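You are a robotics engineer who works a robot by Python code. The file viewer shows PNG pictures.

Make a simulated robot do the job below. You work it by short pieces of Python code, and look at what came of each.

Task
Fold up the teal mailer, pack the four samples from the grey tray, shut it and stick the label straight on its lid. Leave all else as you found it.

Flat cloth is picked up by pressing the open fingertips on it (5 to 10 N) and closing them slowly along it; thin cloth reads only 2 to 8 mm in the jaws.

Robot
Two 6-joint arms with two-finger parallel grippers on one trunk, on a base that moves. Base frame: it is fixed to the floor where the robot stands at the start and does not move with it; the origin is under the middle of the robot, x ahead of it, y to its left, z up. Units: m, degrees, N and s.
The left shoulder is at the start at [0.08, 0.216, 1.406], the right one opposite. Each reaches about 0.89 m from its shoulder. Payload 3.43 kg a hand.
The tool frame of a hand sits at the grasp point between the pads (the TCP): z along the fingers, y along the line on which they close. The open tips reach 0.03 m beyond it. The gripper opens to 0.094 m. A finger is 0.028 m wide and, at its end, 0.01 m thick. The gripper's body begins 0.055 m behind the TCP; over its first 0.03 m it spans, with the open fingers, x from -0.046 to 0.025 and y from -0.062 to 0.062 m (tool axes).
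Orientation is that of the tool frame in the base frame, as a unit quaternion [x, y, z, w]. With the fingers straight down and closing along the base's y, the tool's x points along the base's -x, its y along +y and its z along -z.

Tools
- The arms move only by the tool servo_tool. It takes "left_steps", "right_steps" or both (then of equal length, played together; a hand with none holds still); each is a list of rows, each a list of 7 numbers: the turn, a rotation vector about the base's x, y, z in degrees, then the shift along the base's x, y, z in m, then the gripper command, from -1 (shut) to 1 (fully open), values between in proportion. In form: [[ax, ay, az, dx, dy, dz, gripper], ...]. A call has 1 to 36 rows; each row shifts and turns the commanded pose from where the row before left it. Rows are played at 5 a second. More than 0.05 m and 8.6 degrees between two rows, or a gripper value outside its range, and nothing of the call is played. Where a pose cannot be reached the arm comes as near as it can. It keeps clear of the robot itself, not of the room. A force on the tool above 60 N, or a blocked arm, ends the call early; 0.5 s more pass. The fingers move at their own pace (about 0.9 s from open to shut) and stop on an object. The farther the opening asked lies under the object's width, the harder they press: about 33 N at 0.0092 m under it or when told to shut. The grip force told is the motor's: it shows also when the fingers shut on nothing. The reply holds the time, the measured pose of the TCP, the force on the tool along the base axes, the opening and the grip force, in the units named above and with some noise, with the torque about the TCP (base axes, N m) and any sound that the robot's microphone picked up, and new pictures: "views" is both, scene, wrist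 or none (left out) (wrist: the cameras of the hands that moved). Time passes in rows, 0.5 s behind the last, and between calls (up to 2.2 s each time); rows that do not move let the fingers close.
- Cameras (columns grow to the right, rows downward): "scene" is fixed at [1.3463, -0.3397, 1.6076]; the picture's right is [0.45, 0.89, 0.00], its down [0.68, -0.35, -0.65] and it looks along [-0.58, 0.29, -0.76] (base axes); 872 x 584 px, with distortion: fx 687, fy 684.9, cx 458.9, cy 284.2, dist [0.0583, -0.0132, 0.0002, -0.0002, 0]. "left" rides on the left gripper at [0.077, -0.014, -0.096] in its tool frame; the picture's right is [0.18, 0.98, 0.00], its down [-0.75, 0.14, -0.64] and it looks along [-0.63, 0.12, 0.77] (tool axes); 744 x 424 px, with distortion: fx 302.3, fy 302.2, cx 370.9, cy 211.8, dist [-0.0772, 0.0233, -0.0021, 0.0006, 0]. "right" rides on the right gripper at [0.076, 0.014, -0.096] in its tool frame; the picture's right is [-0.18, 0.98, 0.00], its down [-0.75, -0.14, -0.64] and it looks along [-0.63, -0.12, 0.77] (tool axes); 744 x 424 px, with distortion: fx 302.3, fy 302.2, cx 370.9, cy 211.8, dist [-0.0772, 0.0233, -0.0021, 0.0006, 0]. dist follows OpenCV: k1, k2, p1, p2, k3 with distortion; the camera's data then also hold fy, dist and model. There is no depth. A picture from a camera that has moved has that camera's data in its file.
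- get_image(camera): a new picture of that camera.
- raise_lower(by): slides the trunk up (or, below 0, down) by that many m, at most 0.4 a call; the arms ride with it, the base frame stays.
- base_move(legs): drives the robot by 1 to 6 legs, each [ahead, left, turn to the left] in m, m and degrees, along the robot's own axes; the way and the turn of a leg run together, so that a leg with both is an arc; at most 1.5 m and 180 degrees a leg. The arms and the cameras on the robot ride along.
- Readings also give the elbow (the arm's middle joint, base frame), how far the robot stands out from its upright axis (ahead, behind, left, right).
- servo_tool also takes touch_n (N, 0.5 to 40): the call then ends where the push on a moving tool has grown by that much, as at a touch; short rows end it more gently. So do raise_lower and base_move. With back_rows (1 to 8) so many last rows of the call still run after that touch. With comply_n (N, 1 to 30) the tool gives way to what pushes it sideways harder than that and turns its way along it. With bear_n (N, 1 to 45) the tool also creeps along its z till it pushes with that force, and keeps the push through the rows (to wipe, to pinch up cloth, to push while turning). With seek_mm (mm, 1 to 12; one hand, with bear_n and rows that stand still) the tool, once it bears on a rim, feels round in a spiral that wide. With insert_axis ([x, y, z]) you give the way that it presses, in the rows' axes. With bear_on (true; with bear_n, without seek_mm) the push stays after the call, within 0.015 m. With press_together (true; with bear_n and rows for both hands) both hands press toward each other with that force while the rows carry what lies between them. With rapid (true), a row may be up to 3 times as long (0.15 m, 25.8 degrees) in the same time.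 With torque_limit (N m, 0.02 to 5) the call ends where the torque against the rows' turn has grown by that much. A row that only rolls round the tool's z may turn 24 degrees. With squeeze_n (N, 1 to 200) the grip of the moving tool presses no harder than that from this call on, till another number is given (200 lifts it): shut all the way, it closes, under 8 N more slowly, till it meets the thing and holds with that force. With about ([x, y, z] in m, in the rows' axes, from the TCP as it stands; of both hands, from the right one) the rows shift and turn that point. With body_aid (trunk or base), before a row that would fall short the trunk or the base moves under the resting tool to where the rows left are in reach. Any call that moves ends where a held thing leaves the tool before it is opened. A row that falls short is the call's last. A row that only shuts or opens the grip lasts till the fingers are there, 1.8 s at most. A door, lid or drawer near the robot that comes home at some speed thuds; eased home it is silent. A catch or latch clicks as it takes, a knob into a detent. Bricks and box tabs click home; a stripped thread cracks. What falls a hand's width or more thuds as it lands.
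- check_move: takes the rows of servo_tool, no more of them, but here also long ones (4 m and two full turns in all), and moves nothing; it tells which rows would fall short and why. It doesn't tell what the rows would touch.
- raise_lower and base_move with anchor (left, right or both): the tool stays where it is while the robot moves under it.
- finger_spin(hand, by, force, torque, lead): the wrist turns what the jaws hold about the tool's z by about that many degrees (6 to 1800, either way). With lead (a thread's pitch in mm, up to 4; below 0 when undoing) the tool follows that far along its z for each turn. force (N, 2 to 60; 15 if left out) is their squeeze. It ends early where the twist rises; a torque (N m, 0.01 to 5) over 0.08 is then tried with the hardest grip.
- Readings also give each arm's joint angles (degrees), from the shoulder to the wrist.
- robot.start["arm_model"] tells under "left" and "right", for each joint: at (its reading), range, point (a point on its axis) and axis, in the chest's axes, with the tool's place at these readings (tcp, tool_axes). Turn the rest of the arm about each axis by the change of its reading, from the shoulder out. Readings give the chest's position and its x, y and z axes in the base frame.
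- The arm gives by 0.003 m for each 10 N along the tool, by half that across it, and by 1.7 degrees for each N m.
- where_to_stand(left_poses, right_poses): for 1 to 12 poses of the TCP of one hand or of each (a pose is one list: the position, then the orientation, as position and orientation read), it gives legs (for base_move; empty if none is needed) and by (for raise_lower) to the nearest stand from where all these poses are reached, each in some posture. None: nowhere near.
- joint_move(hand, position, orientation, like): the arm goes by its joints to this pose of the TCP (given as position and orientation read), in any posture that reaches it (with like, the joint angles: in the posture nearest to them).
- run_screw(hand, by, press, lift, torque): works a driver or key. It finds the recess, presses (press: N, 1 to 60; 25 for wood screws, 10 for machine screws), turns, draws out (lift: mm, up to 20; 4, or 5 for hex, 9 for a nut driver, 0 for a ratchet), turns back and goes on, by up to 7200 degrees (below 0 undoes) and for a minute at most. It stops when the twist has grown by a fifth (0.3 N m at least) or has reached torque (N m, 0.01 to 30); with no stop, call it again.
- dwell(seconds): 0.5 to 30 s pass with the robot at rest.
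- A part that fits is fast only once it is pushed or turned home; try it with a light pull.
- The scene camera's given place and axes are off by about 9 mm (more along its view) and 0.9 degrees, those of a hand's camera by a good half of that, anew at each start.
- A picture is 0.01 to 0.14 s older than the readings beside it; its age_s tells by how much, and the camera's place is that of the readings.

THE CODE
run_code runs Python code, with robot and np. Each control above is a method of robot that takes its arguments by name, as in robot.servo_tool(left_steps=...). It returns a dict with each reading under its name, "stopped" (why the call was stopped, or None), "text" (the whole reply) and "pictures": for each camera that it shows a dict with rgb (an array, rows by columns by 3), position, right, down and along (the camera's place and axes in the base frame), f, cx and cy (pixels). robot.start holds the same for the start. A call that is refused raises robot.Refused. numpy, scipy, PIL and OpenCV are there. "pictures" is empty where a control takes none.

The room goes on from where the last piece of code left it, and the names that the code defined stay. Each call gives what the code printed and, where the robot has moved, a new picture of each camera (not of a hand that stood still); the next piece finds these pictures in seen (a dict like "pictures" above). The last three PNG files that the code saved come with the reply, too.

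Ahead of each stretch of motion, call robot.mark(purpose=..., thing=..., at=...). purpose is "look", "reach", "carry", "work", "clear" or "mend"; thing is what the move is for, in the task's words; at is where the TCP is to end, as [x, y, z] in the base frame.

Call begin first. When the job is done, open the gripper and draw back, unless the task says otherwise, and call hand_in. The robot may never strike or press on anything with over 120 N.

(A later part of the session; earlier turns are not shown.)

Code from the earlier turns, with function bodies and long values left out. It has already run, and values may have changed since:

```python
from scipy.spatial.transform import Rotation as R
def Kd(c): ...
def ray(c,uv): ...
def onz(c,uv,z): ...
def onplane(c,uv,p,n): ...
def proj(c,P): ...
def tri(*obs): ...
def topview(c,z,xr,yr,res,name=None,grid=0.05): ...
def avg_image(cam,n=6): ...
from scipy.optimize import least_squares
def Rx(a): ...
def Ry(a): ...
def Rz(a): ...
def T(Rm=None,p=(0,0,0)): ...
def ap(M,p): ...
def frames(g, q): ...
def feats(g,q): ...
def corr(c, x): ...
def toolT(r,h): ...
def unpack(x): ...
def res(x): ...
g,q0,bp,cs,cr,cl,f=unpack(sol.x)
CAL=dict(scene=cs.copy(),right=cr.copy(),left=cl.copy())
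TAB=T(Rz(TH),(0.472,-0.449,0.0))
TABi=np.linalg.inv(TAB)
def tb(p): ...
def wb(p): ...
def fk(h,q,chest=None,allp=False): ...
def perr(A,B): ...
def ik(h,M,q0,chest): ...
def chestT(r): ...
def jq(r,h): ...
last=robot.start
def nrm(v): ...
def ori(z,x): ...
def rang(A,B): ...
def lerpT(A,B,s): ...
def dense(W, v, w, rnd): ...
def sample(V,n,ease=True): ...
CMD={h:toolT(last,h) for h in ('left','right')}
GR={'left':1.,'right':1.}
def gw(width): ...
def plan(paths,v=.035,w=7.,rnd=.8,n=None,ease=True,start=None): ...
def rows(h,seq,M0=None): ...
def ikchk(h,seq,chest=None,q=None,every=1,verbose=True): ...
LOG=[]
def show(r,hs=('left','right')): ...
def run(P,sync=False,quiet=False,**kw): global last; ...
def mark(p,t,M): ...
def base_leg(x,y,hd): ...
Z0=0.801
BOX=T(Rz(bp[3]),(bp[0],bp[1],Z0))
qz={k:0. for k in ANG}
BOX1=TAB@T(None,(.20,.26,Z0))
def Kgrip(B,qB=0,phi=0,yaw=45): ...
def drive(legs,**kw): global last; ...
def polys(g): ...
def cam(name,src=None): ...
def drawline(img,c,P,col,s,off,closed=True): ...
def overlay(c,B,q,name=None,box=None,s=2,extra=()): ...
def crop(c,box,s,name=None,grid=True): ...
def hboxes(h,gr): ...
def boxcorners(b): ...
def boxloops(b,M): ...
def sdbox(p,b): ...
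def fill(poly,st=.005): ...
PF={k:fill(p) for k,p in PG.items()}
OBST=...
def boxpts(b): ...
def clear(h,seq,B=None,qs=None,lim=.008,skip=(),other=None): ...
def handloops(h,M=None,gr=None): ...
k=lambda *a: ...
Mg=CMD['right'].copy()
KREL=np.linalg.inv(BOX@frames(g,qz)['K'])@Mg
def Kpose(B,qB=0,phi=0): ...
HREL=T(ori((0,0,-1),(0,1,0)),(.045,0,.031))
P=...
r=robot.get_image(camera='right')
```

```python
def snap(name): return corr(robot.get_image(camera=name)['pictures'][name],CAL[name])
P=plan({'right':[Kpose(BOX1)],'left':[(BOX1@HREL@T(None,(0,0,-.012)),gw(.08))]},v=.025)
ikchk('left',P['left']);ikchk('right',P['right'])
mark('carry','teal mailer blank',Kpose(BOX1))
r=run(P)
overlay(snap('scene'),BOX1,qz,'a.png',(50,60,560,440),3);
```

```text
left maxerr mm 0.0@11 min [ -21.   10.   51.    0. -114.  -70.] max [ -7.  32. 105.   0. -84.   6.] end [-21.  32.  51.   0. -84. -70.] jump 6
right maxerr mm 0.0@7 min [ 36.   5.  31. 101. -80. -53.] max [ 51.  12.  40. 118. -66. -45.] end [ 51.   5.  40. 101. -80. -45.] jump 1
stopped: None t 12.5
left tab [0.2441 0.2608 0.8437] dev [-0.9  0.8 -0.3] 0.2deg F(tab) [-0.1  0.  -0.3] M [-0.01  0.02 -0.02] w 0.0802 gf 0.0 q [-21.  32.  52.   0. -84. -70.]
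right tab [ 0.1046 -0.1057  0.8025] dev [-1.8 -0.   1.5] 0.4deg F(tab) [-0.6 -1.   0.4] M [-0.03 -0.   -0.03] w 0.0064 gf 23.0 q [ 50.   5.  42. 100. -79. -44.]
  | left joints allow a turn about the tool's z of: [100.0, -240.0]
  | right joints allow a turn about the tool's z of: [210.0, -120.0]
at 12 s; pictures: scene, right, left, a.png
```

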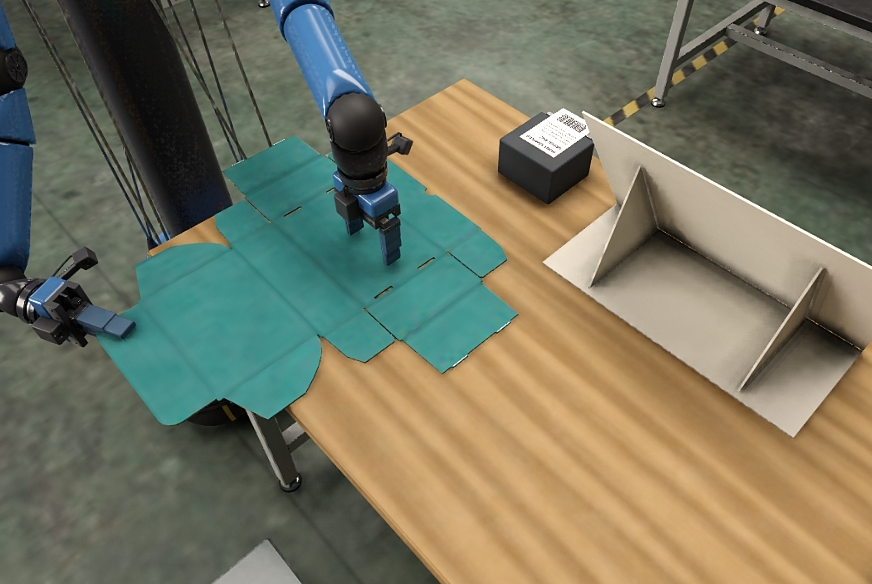

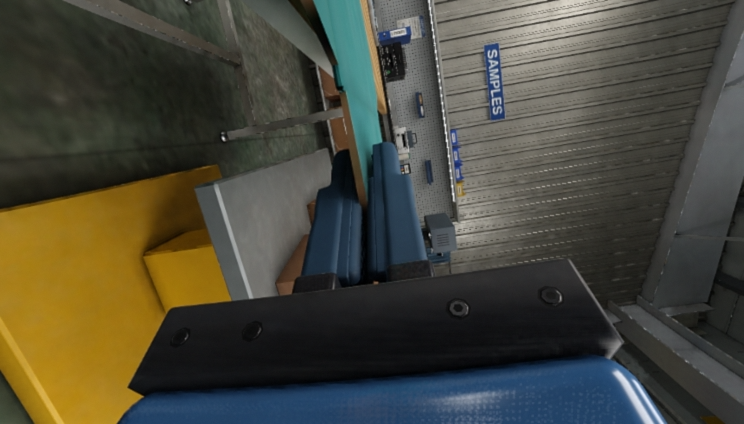

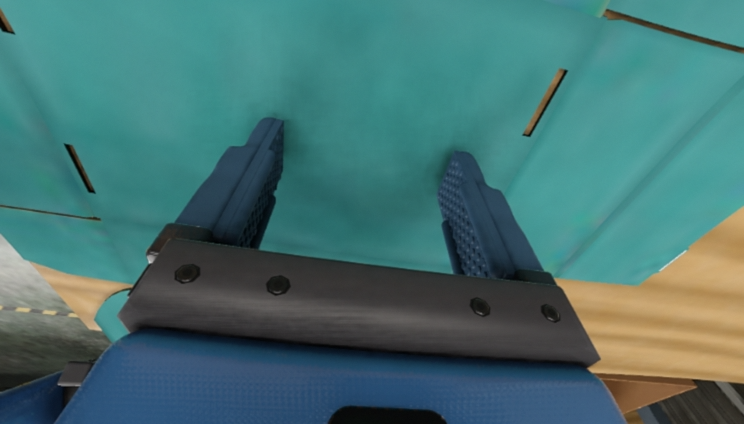

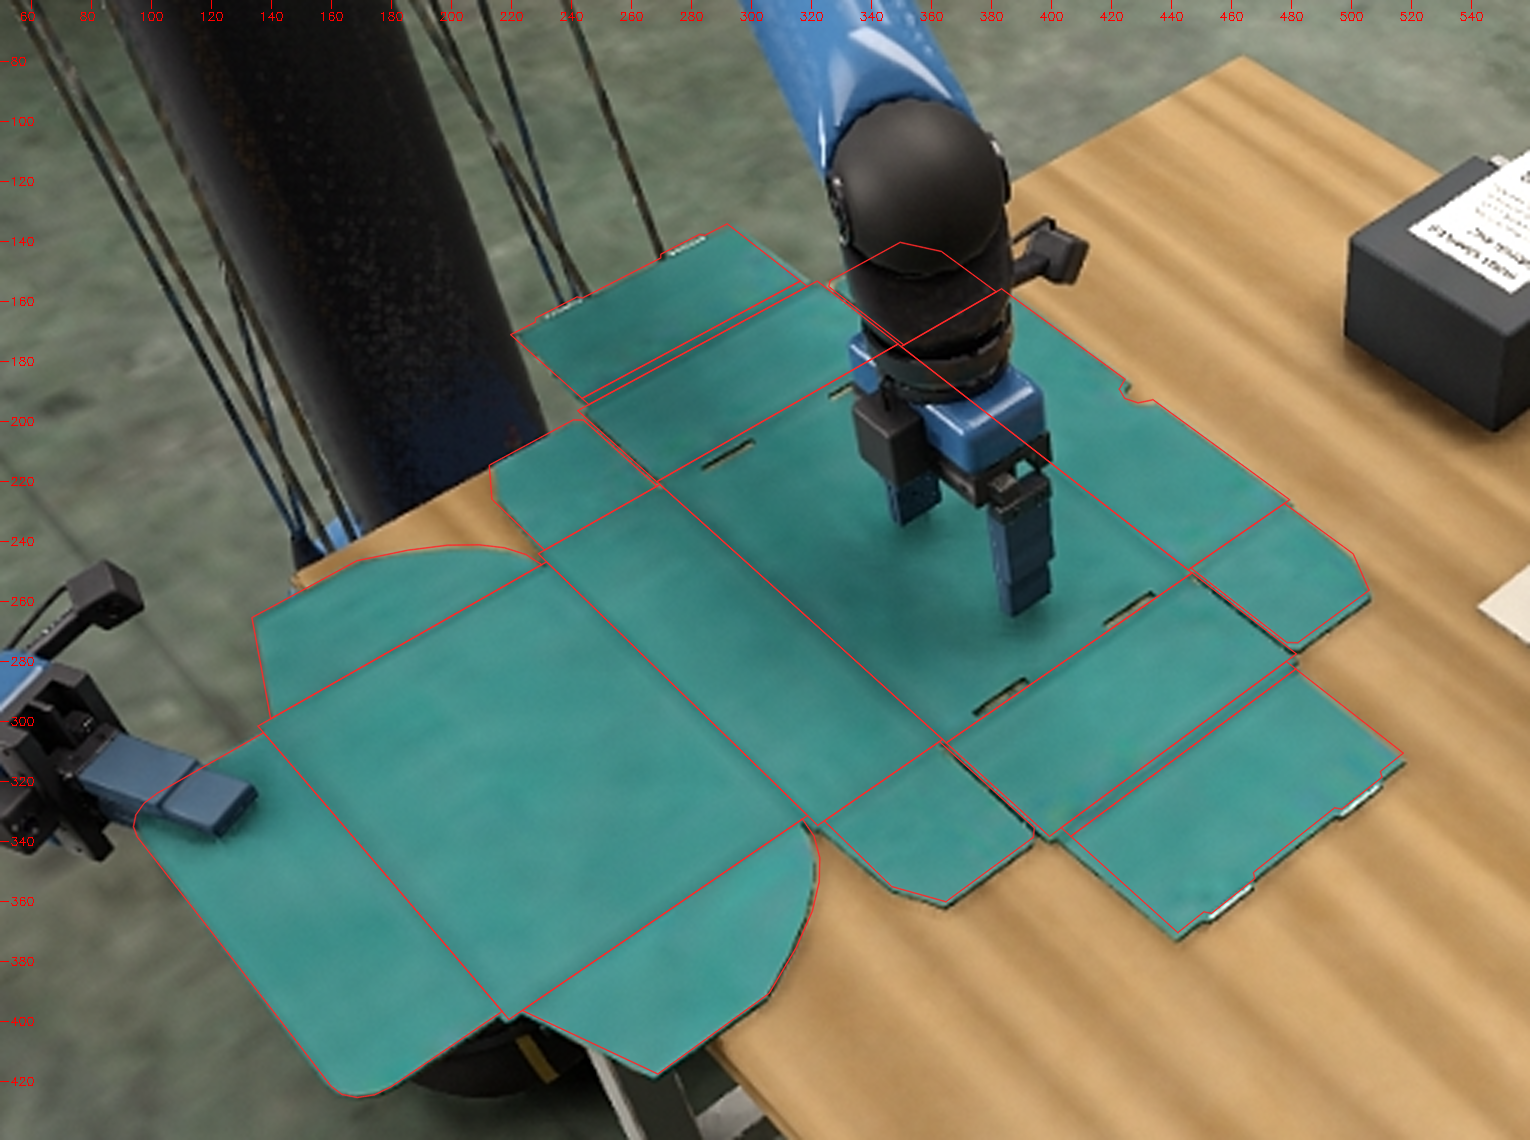

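```python
H1=BOX1@HREL
mark('work','hold the mailer base down',H1)
M=CMD['left']@T(None,(0,0,.009))
r=run({'left':[(CMD['left']@T(None,(0,0,.005)),GR['left'])]+[(M,GR['left'])]*5},bear_n=14,bear_on=True,sync=True)
overlay(snap('left'),BOX1,qz,'a.png',(0,0,744,300),2.4);
```

```text
stopped: None t 13.8
left tab [0.244  0.2609 0.832 ] dev [-1.   0.9 -3. ] 0.1deg F(tab) [-2.   3.2 14.5] M [ 0.06  0.14 -0.09] w 0.0802 gf 0.1 q [-21.  34.  47.   0. -81. -70.]
right tab [ 0.104  -0.1052  0.802 ] dev [-2.3  0.5  1. ] 0.5deg F(tab) [2.9 0.2 0.1] M [-0.04 -0.01 -0.18] w 0.0064 gf 23.1 q [ 50.   5.  42. 101. -79. -44.]
  | left_mean force: [-2.67, 1.94, 17.79]
  | right_mean force: [2.75, 0.65, -0.08]
  | left joints allow a turn about the tool's z of: [100.0, -240.0]
at 14 s; pictures: scene, left, a.png
```

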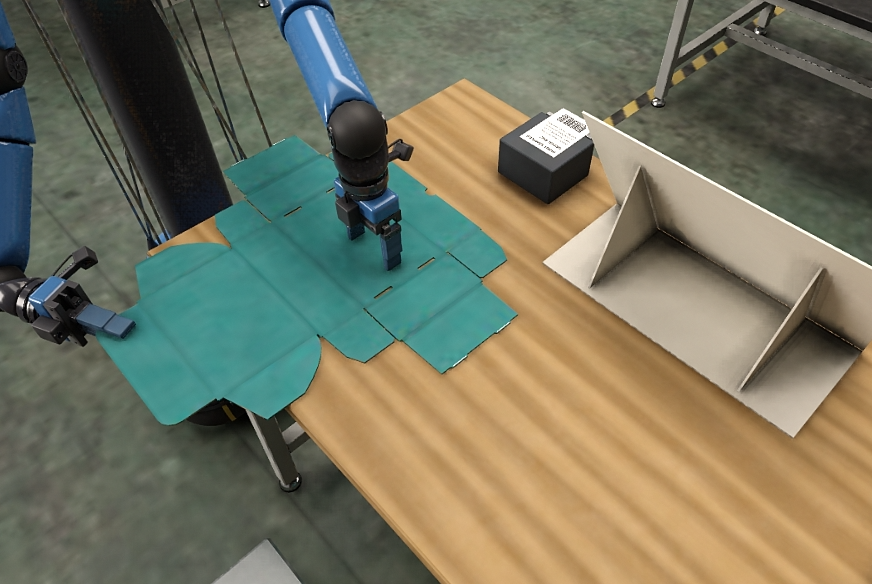

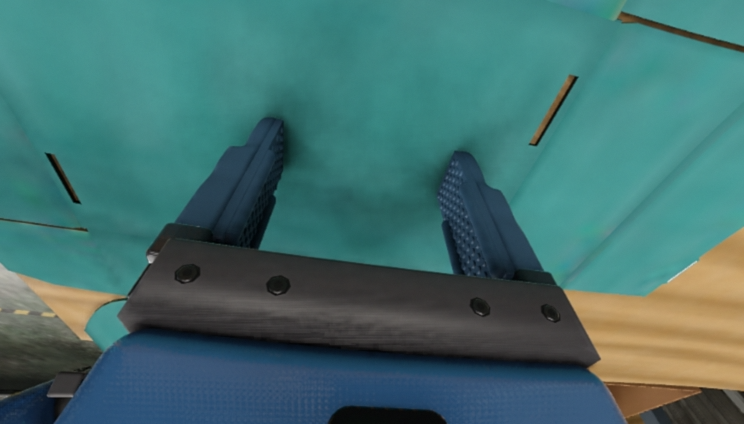

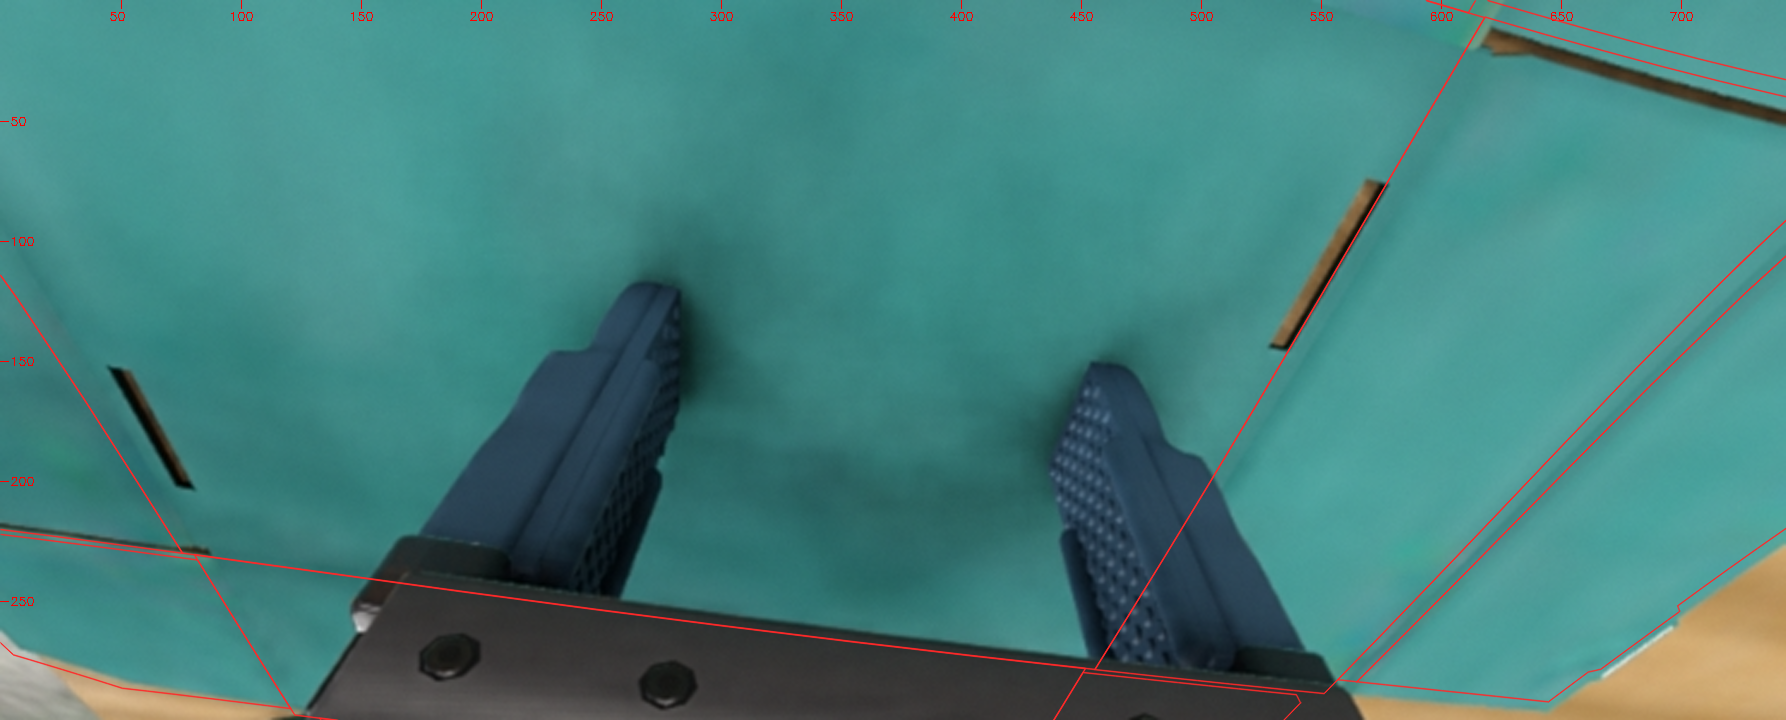

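```python
def fitbox(obs,B0,q0,free=(),pose=True,sig=.7,prior=30,tilt=False):
    def mk(x):
        B=B0@T(Rz(x[2]),(x[0],x[1],0))
        if tilt: B=B@T(Rx(x[-3])@Ry(x[-2]),(0,0,x[-1]))
        q=dict(q0)
        for k_,v in zip(free,x[3:]): q[k_]=q0[k_]+v
        return B,q
    def rs(x):
        B,q=mk(x);P=feats(g,q);r=[]
        for c,o in obs: r+=list(((proj(c,ap(B,[P[k_]+[0,0,.0005] for k_ in o]))-np.array(list(o.values())))/sig).ravel())
        s=(.03,.03,10) if pose is True else ((1e-5,1e-5,1e-3) if not pose else pose)
        return np.r_[r,x[:3]/s,x[3:3+len(free)]/prior,(x[-3:]/[10,10,.02] if tilt else [])]
    s=least_squares(rs,np.zeros(3+len(free)+3*tilt),loss='soft_l1',x_scale='jac')
    B,q=mk(s.x);Bt=TABi@B
    print('shift',(s.x[:2]*1000).round(1),'yaw %.2f'%s.x[2],'| tab',Bt[:3,3],'%.2f'%np.degrees(np.arctan2(Bt[1,0],Bt[0,0])),{k_:round(float(q[k_]),1) for k_ in free},'res',(s.fun[:sum(2*len(o) for c,o in obs)]*sig).round(1),s.x[-3:] if tilt else '')
    return B,q
BX,_=fitbox([(snap('left'),dict(slotfF=(553,109.5),slotnB=(62.5,178),cutnB=(86.5,229.5),cutfF=(619,16)))],BOX1,qz)
CMD['right']=toolT(last,'right')
def hingeB(B,a): return B@T(None,(0,-g['b'],0))@T(Rx(-a))@T(None,(0,g['b'],0))@np.linalg.inv(B)
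Mr=CMD['right'].copy()
W=[hingeB(BX,a)@T(None,BX[:3,1]*.001*min(1,a/20))@Mr for a in range(5,61,5)]
P=plan({'right':W},v=.025,w=5,rnd=0)
ikchk('right',P['right'])
mark('work','fold up the mailer back wall',W[-1])
r=run(P)
```

```text
shift [ 4.5 -0.4] yaw -0.87 | tab [0.2045 0.2596 0.801 ] -0.87 {} res [-0.3  2.2  0.1  1.2 -1.4 -0.   0.9 -0.5] 
right maxerr mm 0.0@14 min [  7. -28.  46.  27. -78. -43.] max [ 51.   3. 134. 100. -43.   5.] end [  7. -28. 134.  27. -43.   5.] jump 11
stopped: None t 15.4
left tab [0.2438 0.2606 0.832 ] dev [-0.2 -0.3  0. ] 0.3deg F(tab) [-1.   2.5 13.6] M [ 0.07  0.12 -0.18] w 0.0802 gf 0.1 q [-21.  34.  47.   0. -81. -70.]
right tab [ 0.1043 -0.0854  0.9047] dev [  -1.9 -123.2 -141.3] 38.2deg F(tab) [-0.1 -0.8 -1.6] M [-0.15  0.06 -0.02] w 0.0064 gf 23.2 q [ 47. -14.  91.  85. -68. -30.]
  | right hand out of reach, approached as far as the arm can: row 6 (row 6: the arm would meet the robot's body; short by 0.006 m and 1.0 degrees)
  | right joints allow a turn about the tool's z of: [200.0, -140.0]
at 15 s; pictures: scene, right
```

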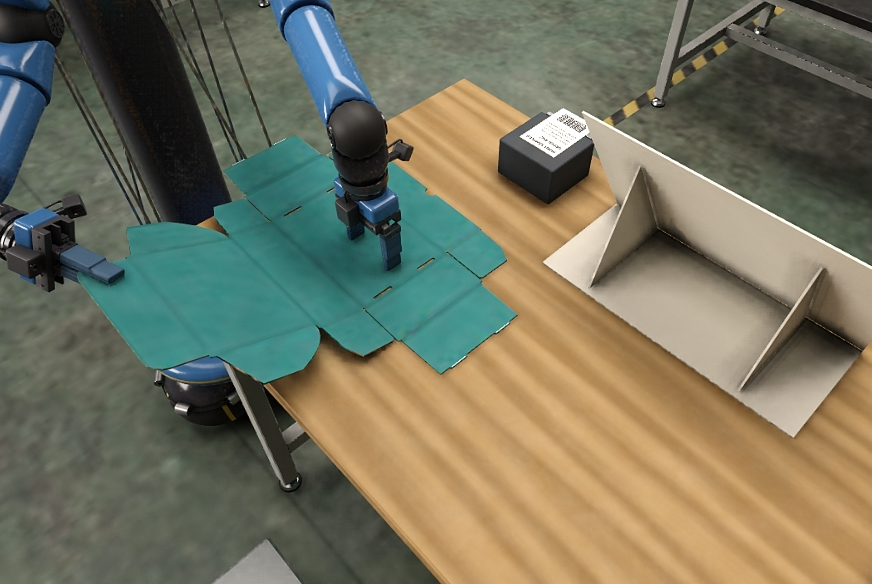

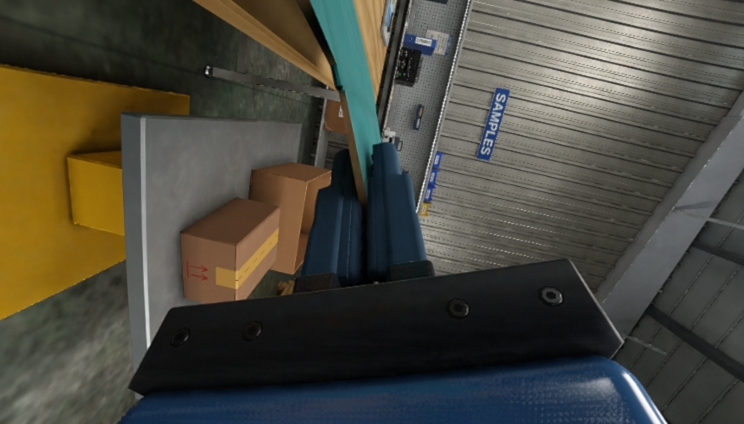

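```python
def run(P,sync=False,quiet=False,chk=True,**kw):
    global last
    n=len(next(iter(P.values())))
    for i in range(0,n,36):
        a={h+'_steps':rows(h,s[i:i+36]) for h,s in P.items()}
        if chk:
            c=robot.check_move(**a)['text']
            if 'every row is in reach' not in c or 'short' in c: print('NOT RUN:',c);raise RuntimeError('check failed')
        r=robot.servo_tool(**a,**kw);last=r;LOG.append(r)
        for h,s in P.items():
            CMD[h],GR[h]=s[i:i+36][-1]
        bad=r['stopped'] or 'out of reach' in r['text']
        if bad: break
    if not quiet: show(r)
    if bad or sync:
        for h in P: CMD[h]=toolT(r,h)
    return r
CMD['right']=toolT(last,'right')
print(last['right_elbow'],tb(last['right_elbow']),last['chest position'],last['trunk travel left (down, up)'])
W=[hingeB(BX,a)@T(None,BX[:3,1]*.001)@Mr for a in range(25,61,5)]
P=plan({'right':W},v=.025,w=5,rnd=0)
print(robot.check_move(right_steps=rows('right',P['right']))['text'])
def pose7(M): return [float(x) for x in np.r_[M[:3,3],R.from_matrix(M[:3,:3]).as_quat()]]
print(robot.where_to_stand(right_poses=[pose7(M) for M in W],left_poses=[pose7(toolT(last,'left'))])['text'])
ch=chestT(last);q=jq(last,'right')
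for M in [CMD['right']]+W:
    q,e=ik('right',M,q,ch);_,pts=fk('right',q,np.eye(4),True);print(q.round(),pts[2],pts[4])
```

```text
[0.1797, -0.48, 1.0444] [-0.2888  0.0548  1.0444] [0.0798, -0.3245, 1.4055] [-0.737, 0.103]
right hand would fall short: row 1, 2, 3, 4, 5, 6, 7, 8, 9, 10 (row 1: the arm would meet the robot's body; short by 0.007 m and 1.0 degrees; another posture of the arm reaches the last pose; with body_aid the robot looks for a place from which the rows are in reach)
legs: [[0.0, 0.0, -15.0]]
by: -0.1
[ 47. -13.  90.  85. -68. -30.] [ 0.0472 -0.1809 -0.361 ] [ 0.2536 -0.4001 -0.4687]
[ 45. -16.  96.  82. -66. -28.] [ 0.0366 -0.1723 -0.359 ] [ 0.2539 -0.3896 -0.447 ]
[ 42. -18. 103.  78. -63. -26.] [ 0.0226 -0.1634 -0.3558] [ 0.2543 -0.3746 -0.4183]
[ 39. -21. 110.  73. -60. -24.] [ 0.0081 -0.1575 -0.3523] [ 0.2548 -0.3571 -0.3911]
[ 35. -23. 116.  68. -57. -21.] [-0.007  -0.1553 -0.3485] [ 0.2553 -0.3374 -0.3654]
[ 30. -25. 122.  61. -53. -18.] [-0.0222 -0.1577 -0.3448] [ 0.2558 -0.3154 -0.3416]
[ 23. -26. 127.  52. -49. -12.] [-0.0366 -0.1655 -0.3414] [ 0.2565 -0.2915 -0.3198]
[ 16. -27. 131.  41. -45.  -5.] [-0.0482 -0.1793 -0.339 ] [ 0.2571 -0.2658 -0.3002]
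[  7. -28. 134.  27. -43.   5.] [-0.0546 -0.1983 -0.338 ] [ 0.2578 -0.2384 -0.2829]
at 15 s; pictures: scene
```

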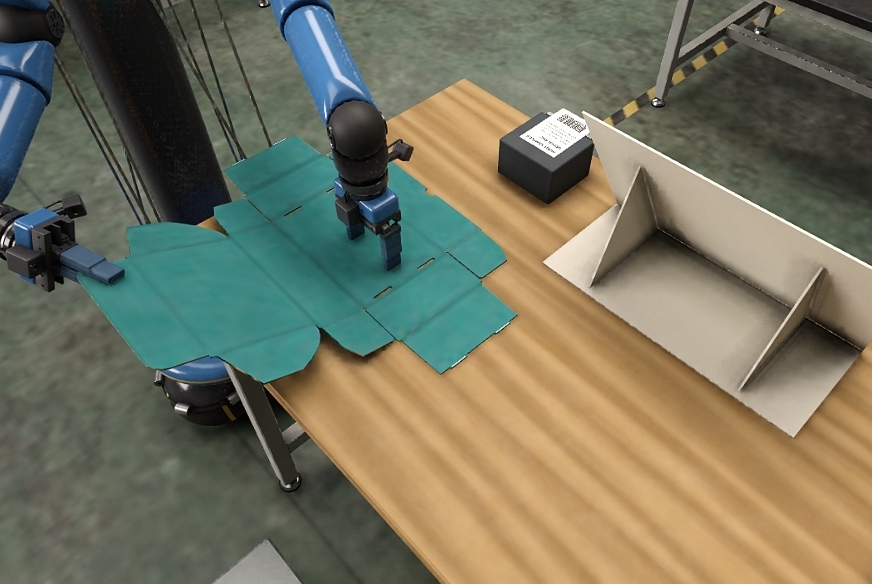

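```python
Ml=CMD['left'].copy();print(Ml[:3,3],toolT(last,'left')[:3,3])
def spin(c,a,d=(0,0)): return T(None,np.array(c)+TAB[:3,:3]@np.array([d[0],d[1],0]))@T(Rz(a))@T(None,-np.array(c))
Mr2=CMD['right'].copy();a0=rang(Mr2,Mr);print(a0)
def mkP(psi,d,aend=60,n=14):
    L=[];Rr=[]
    wv=np.array([min(1,(i+.7)/3,(n-i-.3)/3) for i in range(n)]);ts=np.cumsum(wv)/wv.sum()
    for t in ts:
        s=1-(1-t)**1.6
        Sp=spin(Ml[:3,3],psi*s,np.array(d)*t);a=a0+(aend-a0)*t**1.3
        L.append((T(None,(0,0,-.0015))@Sp@Ml,GR['left']));Rr.append((Sp@hingeB(BX,a-a0)@Mr2,-1.))
    return {'left':L,'right':Rr},Sp
for psi in (20,25,30,35):
    P,Sp=mkP(psi,(-.015,-.01))
    print(psi,robot.check_move(left_steps=rows('left',P['left']),right_steps=rows('right',P['right']))['text']);ikchk('right',P['right'],every=2)
```

```text
[ 0.6302 -0.1287  0.832 ] [ 0.6301 -0.129   0.832 ]
21.846355795482502
20 every row is in reach
right maxerr mm 0.0@10 min [ 26. -13.  90.  56. -73. -30.] max [ 46.  -3. 118.  85. -68. -24.] end [ 26.  -7. 118.  56. -71. -24.] jump 4
25 every row is in reach
right maxerr mm 0.0@0 min [ 26. -12.  88.  59. -76. -30.] max [ 46.   2. 112.  85. -69. -27.] end [ 26.  -1. 112.  59. -75. -27.] jump 4
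30 every row is in reach
right maxerr mm 0.0@0 min [ 26. -12.  85.  61. -79. -30.] max [ 46.   8. 106.  85. -69. -28.] end [ 26.   5. 106.  61. -79. -30.] jump 3
35 every row is in reach
right maxerr mm 0.0@4 min [ 25. -12.  81.  63. -82. -33.] max [ 46.  13.  98.  85. -69. -29.] end [ 25.  10.  98.  63. -82. -33.] jump 4
at 15 s; pictures: scene
```

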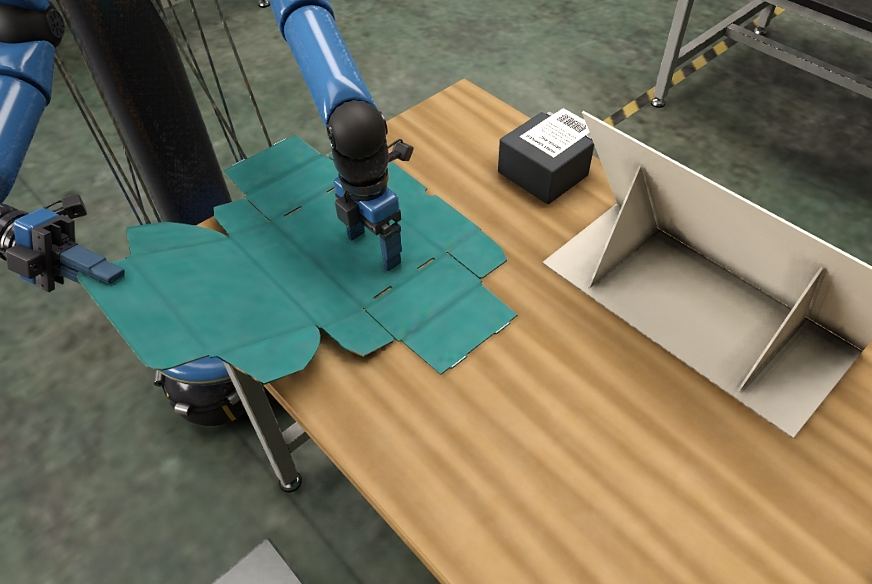

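```python
def easet(n,r=3):
    wv=np.array([min(1,(i+.7)/r,(n-i-.3)/r) for i in range(n)]);return np.cumsum(wv)/wv.sum()
def blankclear(Bs,qs):
    o={}
    for B,q in zip(Bs,qs):
        F=frames(g,q);pt=np.vstack([ap(TABi@B@F[k],p[::3]) for k,p in PF.items()])
        for k in ('disp','rack'): o[k]=min(o.get(k,9),sdbox(pt,OBST[k]).min())
    print('blank clear',{k:round(v,3) for k,v in o.items()})
psi=90.87;hp=tb(Ml[:3,3]);d=np.array([.11,.272])-hp[:2]
L=[];Rr=[];Bs=[];qs=[]
for t in easet(28):
    Sp=spin(Ml[:3,3],psi*t,(d[0]*t**1.15,d[1]*t**3-.012*np.sin(np.pi*t)));a=a0+(70-a0)*min(1,t/.8)**1.15
    L.append((T(None,(0,0,-.0015))@Sp@Ml,GR['left']));Rr.append((Sp@hingeB(BX,a-a0)@Mr2,-1.));Bs.append(Sp@BX);qs.append(dict(qz,B=a))
P={'left':L,'right':Rr}
print(robot.check_move(left_steps=rows('left',L),right_steps=rows('right',Rr))['text']);ikchk('right',Rr,every=2);ikchk('left',L,every=2)
blankclear(Bs,qs);clear('left',L[::3],Bs[::3],qs[::3],lim=.02,other=Rr[::3]);
```

```text
every row is in reach
right maxerr mm 0.0@4 min [   7.  -12.   54.   67. -107.  -69.] max [ 46.  41.  90.  85. -69. -29.] end [   7.   41.   54.   67. -107.  -69.] jump 4
left maxerr mm 0.0@12 min [-26.   9.  47.   0. -93. -69.] max [-21.  34.  85.   0. -80.  26.] end [-26.   9.  85.   0. -93.  26.] jump 4
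blank clear {'disp': np.float64(0.038), 'rack': np.float64(0.028)}
left close: tip+/base -2@0, tip-/base -2@0, tip+/table 1@0, tip-/table 1@0
at 15 s; pictures: scene
```

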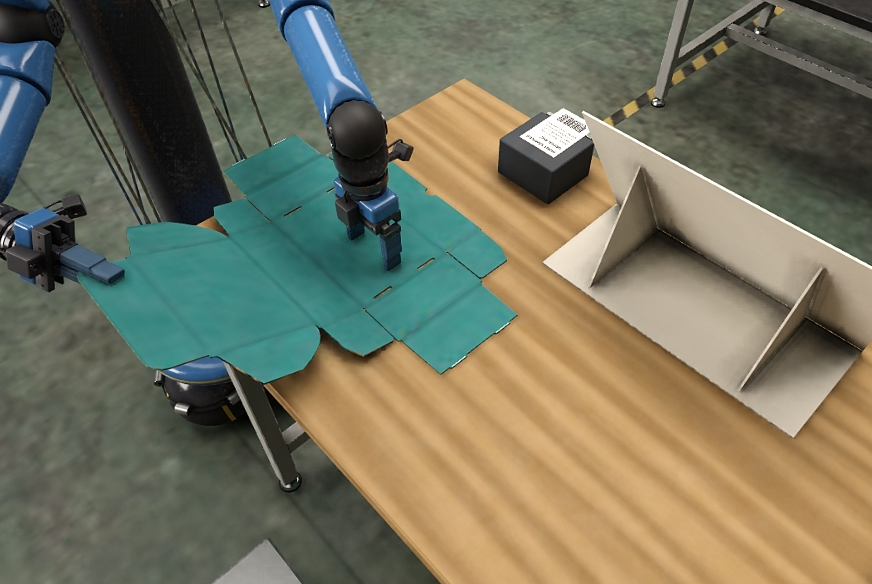

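```python
mark('work','turn the mailer and fold up its back wall',Rr[-1][0])
r=run({'left':L[:9],'right':Rr[:9]})
if 6<r['left_ft_force'][2]<30 and np.linalg.norm(r['right_ft_force'])<12:
    r=run({'left':L[9:],'right':Rr[9:]})
    BX,q=Bs[-1],qs[-1]
    overlay(snap('scene'),BX,q,'a.png',(100,0,560,400),3)
```

```text
stopped: None t 17.6
left tab [0.2139 0.2483 0.8332] dev [ 3.8 -3.2  2.7] 0.5deg F(tab) [ 4.6 -4.4 14.6] M [-0.06 -0.02  0.09] w 0.0797 gf 0.0 q [-23.  27.  58.   0. -85. -40.]
right tab [ 0.2303 -0.0813  0.97  ] dev [ 1.1  4.8 -2.4] 0.5deg F(tab) [-0.1  4.8 -4.8] M [-0.05 -0.18 -0.52] w 0.0068 gf 23.5 q [ 35.  12.  79.  74. -83. -32.]
  | left joints allow a turn about the tool's z of: [130.0, -210.0]
  | right joints allow a turn about the tool's z of: [200.0, -140.0]
stopped: None t 21.7
left tab [0.1139 0.2694 0.8333] dev [ 3.9 -2.6  2.8] 0.6deg F(tab) [ 4.3 -0.3 18.8] M [0.17 0.04 0.  ] w 0.0797 gf 0.0 q [-26.   9.  85.  -0. -94.  26.]
right tab [0.2935 0.14   1.0644] dev [ 0.1  2.5 -2.1] 0.7deg F(tab) [-1.3  2.6 -6.8] M [-0.34  0.03 -0.56] w 0.0077 gf 27.1 q [   7.   40.   56.   66. -106.  -68.]
  | left joints allow a turn about the tool's z of: [190.0, -140.0]
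  | right joints allow a turn about the tool's z of: [240.0, -100.0]
at 22 s; pictures: scene, right, left, a.png
```

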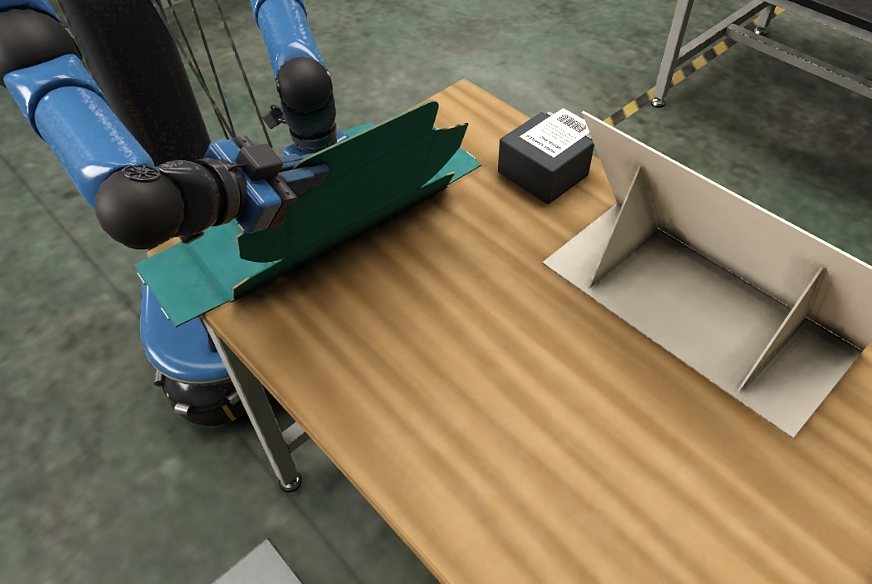

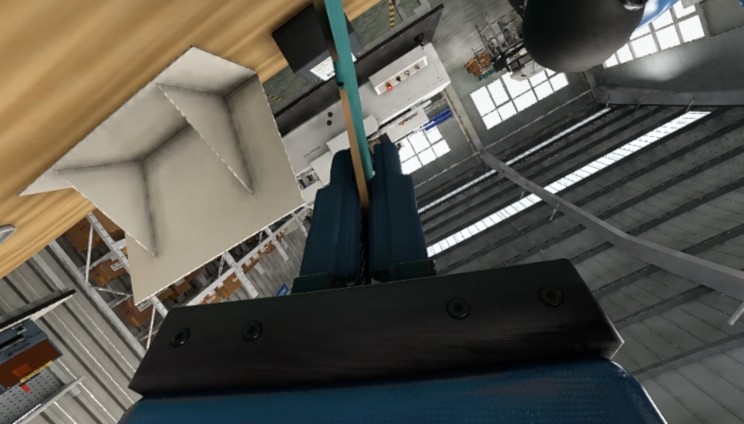

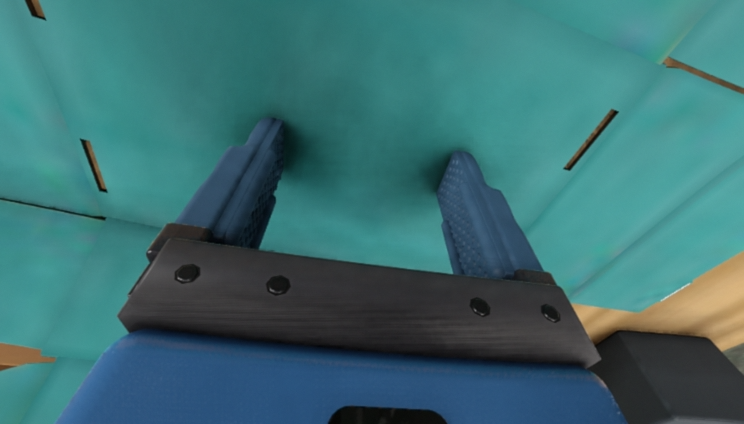

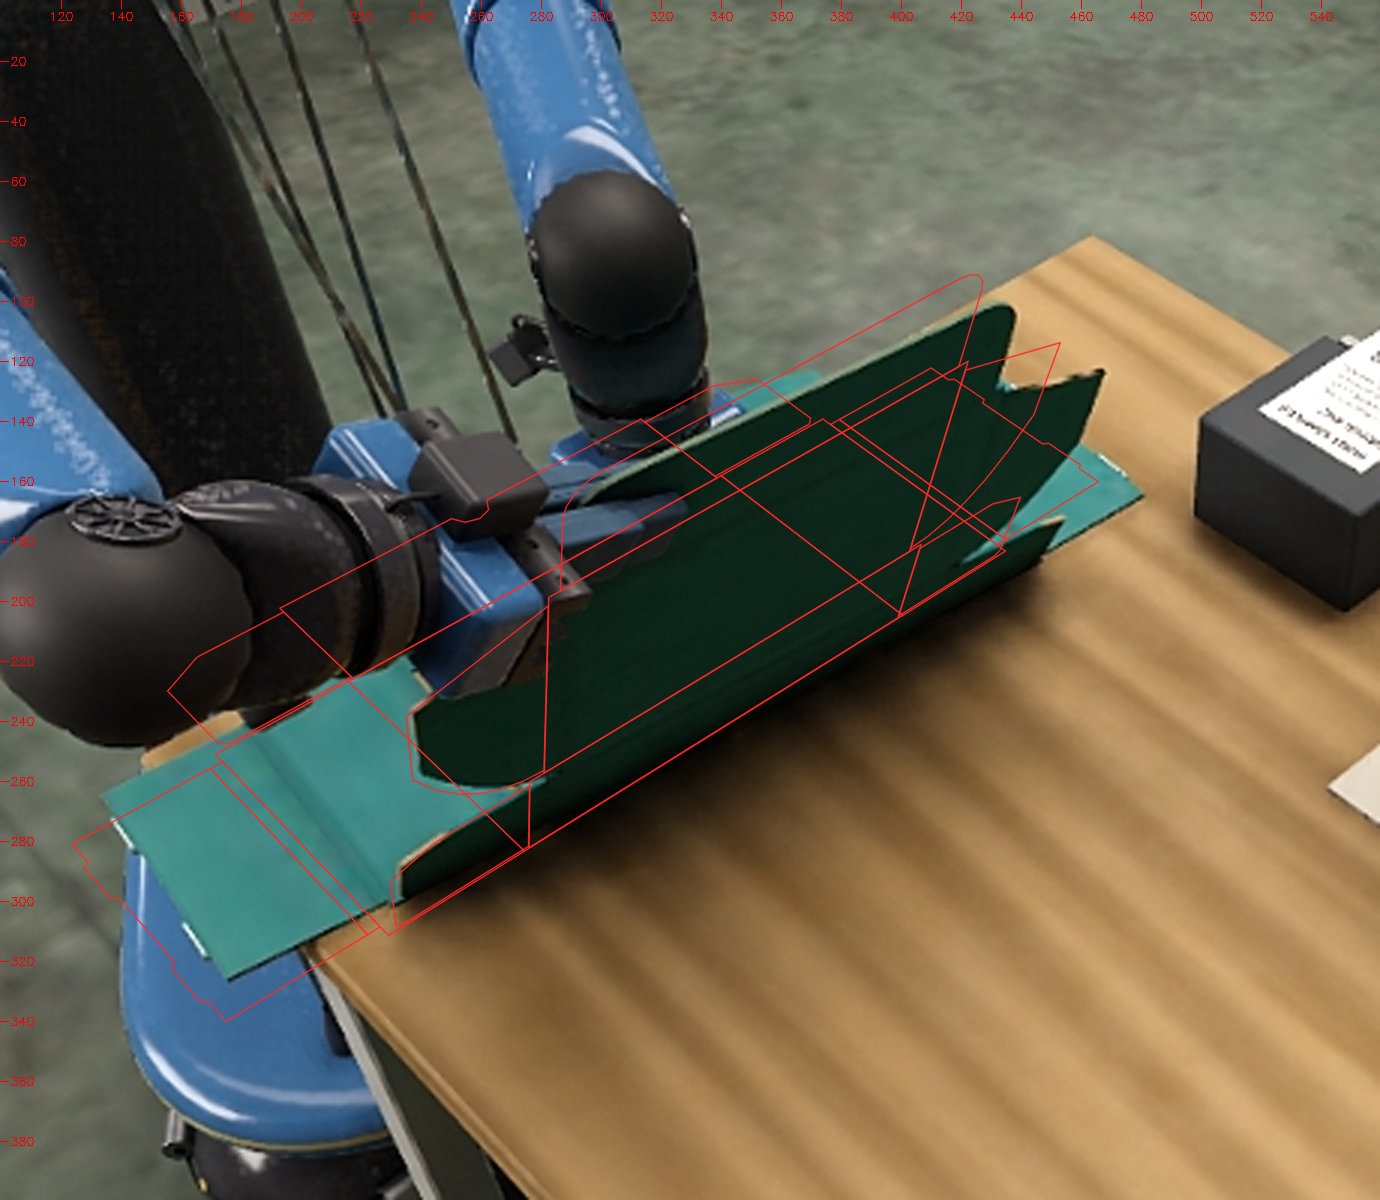

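```python
CMD['right']=toolT(last,'right')
Mr3=CMD['right'].copy()
back=Mr3[:3,1]*np.sign(Mr3[:3,1]@TAB[:3,0])
M1=T(None,back*.012)@Mr3
M2=T(None,back*.03+TAB[:3,1]*-.075)@Mr3
P=plan({'right':[(M1,1.),(M2,1.)]},v=.02,rnd=.3)
mark('clear','mailer tuck flap',M2)
r=run(P)
overlay(snap('scene'),None,q,'a.png',(100,40,560,400),3.5);
```

```text
stopped: None t 25.4
left tab [0.1136 0.2694 0.8333] dev [ 3.6 -2.6  2.8] 0.5deg F(tab) [ 4.9  0.1 17.9] M [0.16 0.04 0.06] w 0.0797 gf 0.1 q [-26.   9.  85.  -0. -94.  26.]
right tab [0.3213 0.0633 1.0573] dev [-0.3 -1.5  3.4] 0.9deg F(tab) [-0.5  0.6 -0.5] M [ 0.02 -0.03 -0.04] w 0.0942 gf 0.0 q [  13.   55.   26.   62. -106.  -86.]
  | right joints allow a turn about the tool's z of: [250.0, -80.0]
at 25 s; pictures: scene, right, a.png
```

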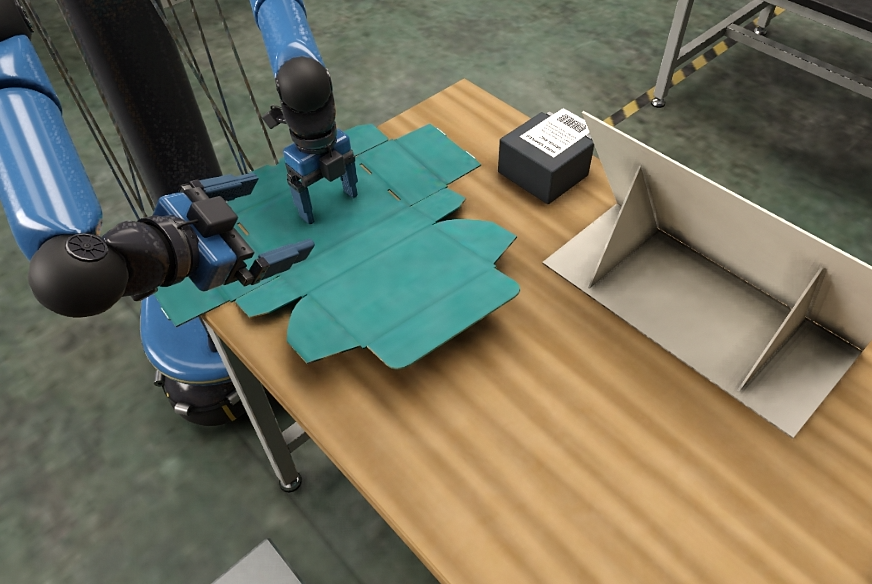

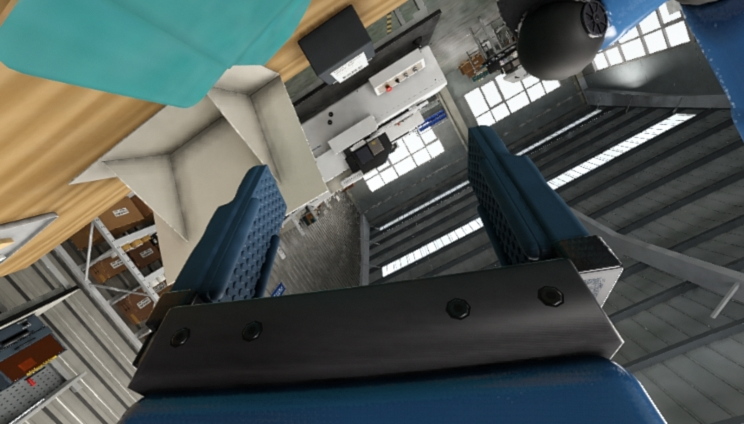

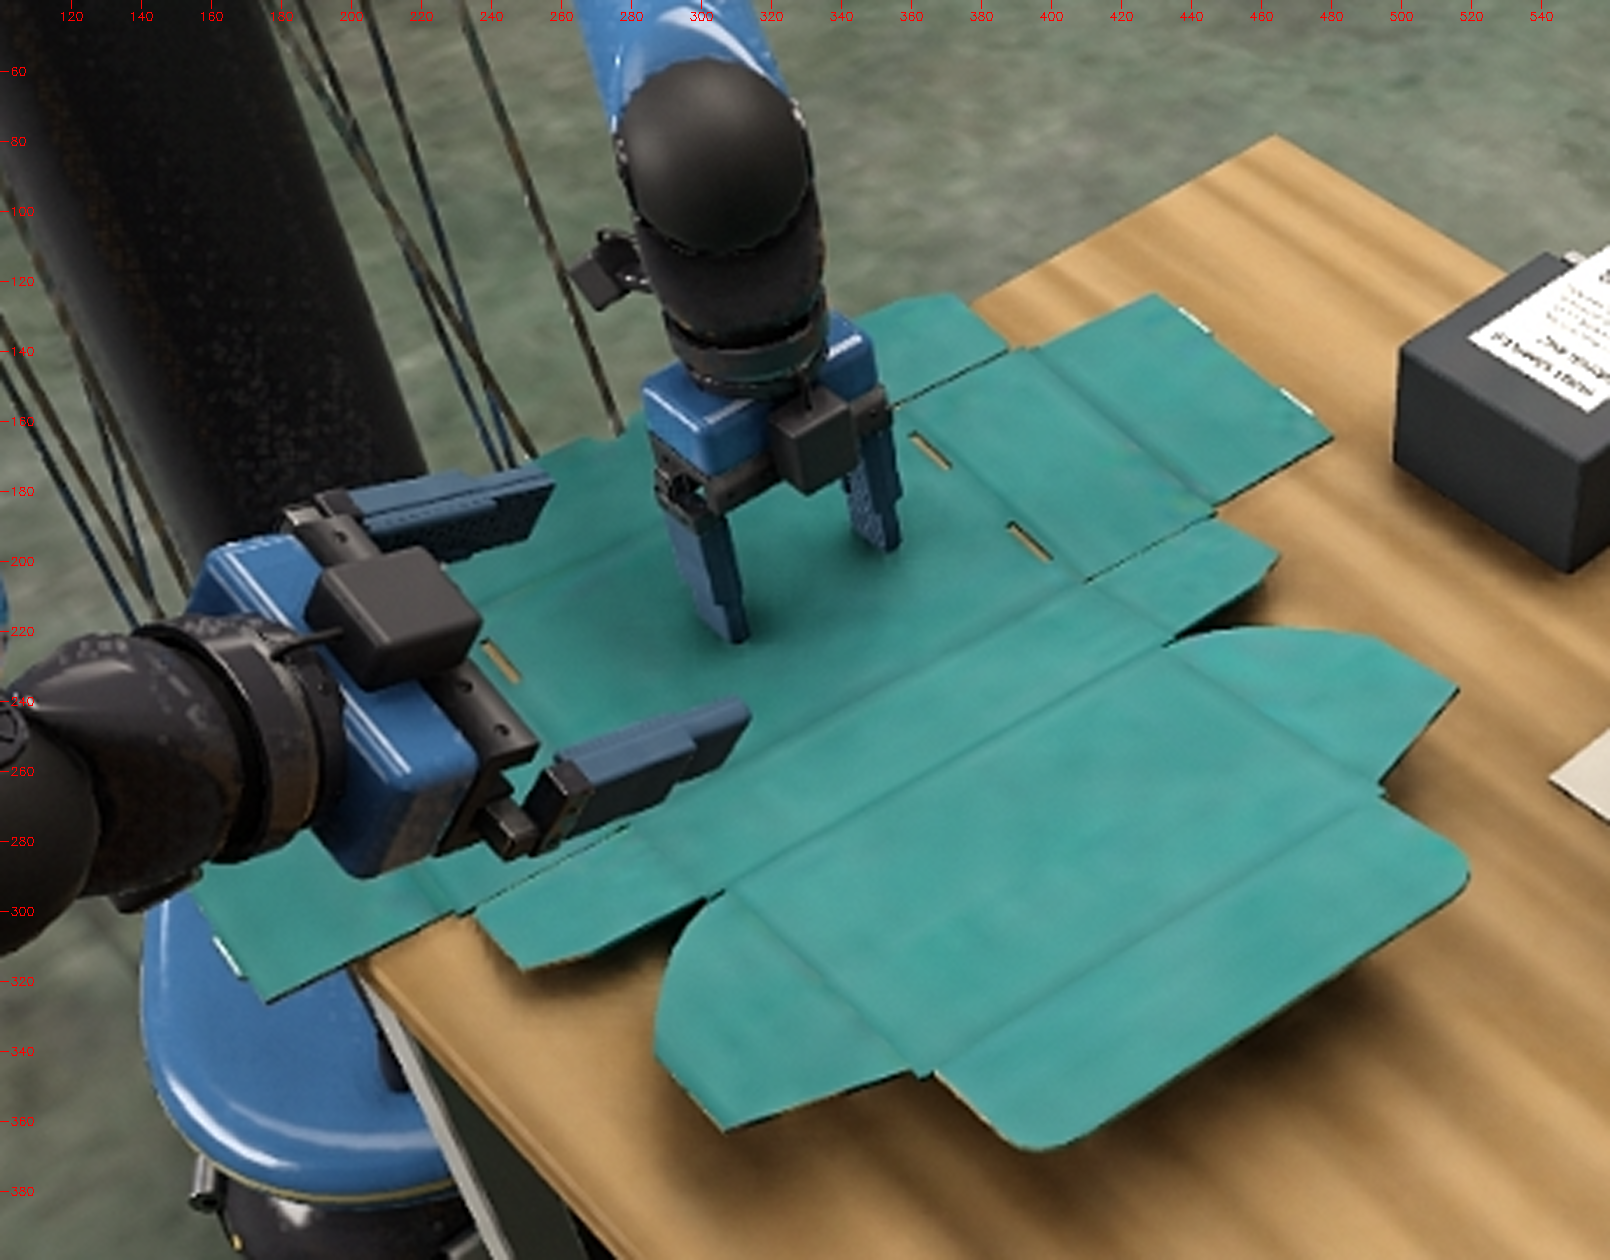

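```python
o=dict(IfF=(429.5,123.2),IfB=(480.4,164.2),SfF=(388.1,139.2),SfB=(446.9,186.2),slotfF=(365.5,168.1),slotfB=(394.1,194.1),cutfB=(409.8,205.5),slotnB=(242.6,228.4),InB=(175.8,325.3),cutnB=(278.9,275.2),
Bn_tip=(249.5,315.6),Bn_bot=(235.5,300.9),Bn_ch=(270.9,311.6),Bf_tip=(465.2,197.8),Bf_ch=(460.1,206.9),Wn_tf=(306.9,362.2),Wn_tb=(286.6,340.4),Ln=(362.6,347.3),Lf=(494.9,266.1),Wf_tf=(516.1,236.1),Wf_tb=(492.4,220.9),Wf_rb=(432.6,223.8),Wn_rb=(306.4,293.8),Kf=(524.6,290),Kn=(395.1,371.5))
BX,q=fitbox([(snap('scene'),o)],BX,dict(qz,B=20),('B','L','K','Bn','Bf','Wn','Wf'))
for r_ in LOG[-5:]:
    M=toolT(r_,'right');print(r_['time_s'],tb(M[:3,3]),r_['right_ft_force'],r_['right_moment'])
for r_,Bx in ((LOG[-4],Bs[0]),(LOG[-3],Bs[8]),(LOG[-2],BX)):
    M=toolT(r_,'right');hp_=ap(Bx,(0,-g['b'],0));print('hinge torque',np.dot(np.cross(M[:3,3]-hp_,r_['right_ft_force'])+r_['right_moment'],Bx[:3,0]))
```

```text
shift [19.5 -1.5] yaw -5.18 | tab [0.1133 0.2521 0.801 ] 84.82 {'B': 15.7, 'L': -2.9, 'K': 2.3, 'Bn': -1.0, 'Bf': -0.3, 'Wn': -0.9, 'Wf': 0.9} res [ 0.1 -0.   0.4  0.2  3.7 -1.   0.2 -0.4 -0.2 -0.1 -0.5  0.1 -0.8  0.4 26.1 29.8 -0.7 -0.7  0.3 -0.8 -0.2  0.7 -0.3 -0.1 -2.8  0.1  0.4  0.2 -1.1
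 -0.3 -0.5  0.3 -0.1 -0.   0.2 -0.1  0.6  0.   0.1 -0.2 -0.8  0.3 -0.5  0.4  0.6 -0.8  0.9 -1.5  0.7  0.5] 
13.8 [ 0.104  -0.1052  0.802 ] [2.7, 1.0, 0.1] [-0.04, -0.02, -0.18]
15.4 [ 0.1043 -0.0854  0.9047] [0.1, -0.8, -1.6] [-0.16, 0.01, -0.02]
17.6 [ 0.2303 -0.0813  0.97  ] [-1.5, 4.6, -4.8] [0.01, -0.19, -0.52]
21.7 [0.2935 0.14   1.0644] [-2.0, 2.1, -6.8] [-0.33, -0.07, -0.56]
25.4 [0.3213 0.0633 1.0573] [-0.6, 0.4, -0.5] [0.03, -0.02, -0.04]
hinge torque 0.349972275951772
hinge torque 0.2016097585159881
hinge torque 0.3179252346547191
at 25 s; pictures: none, as the robot has not moved
```

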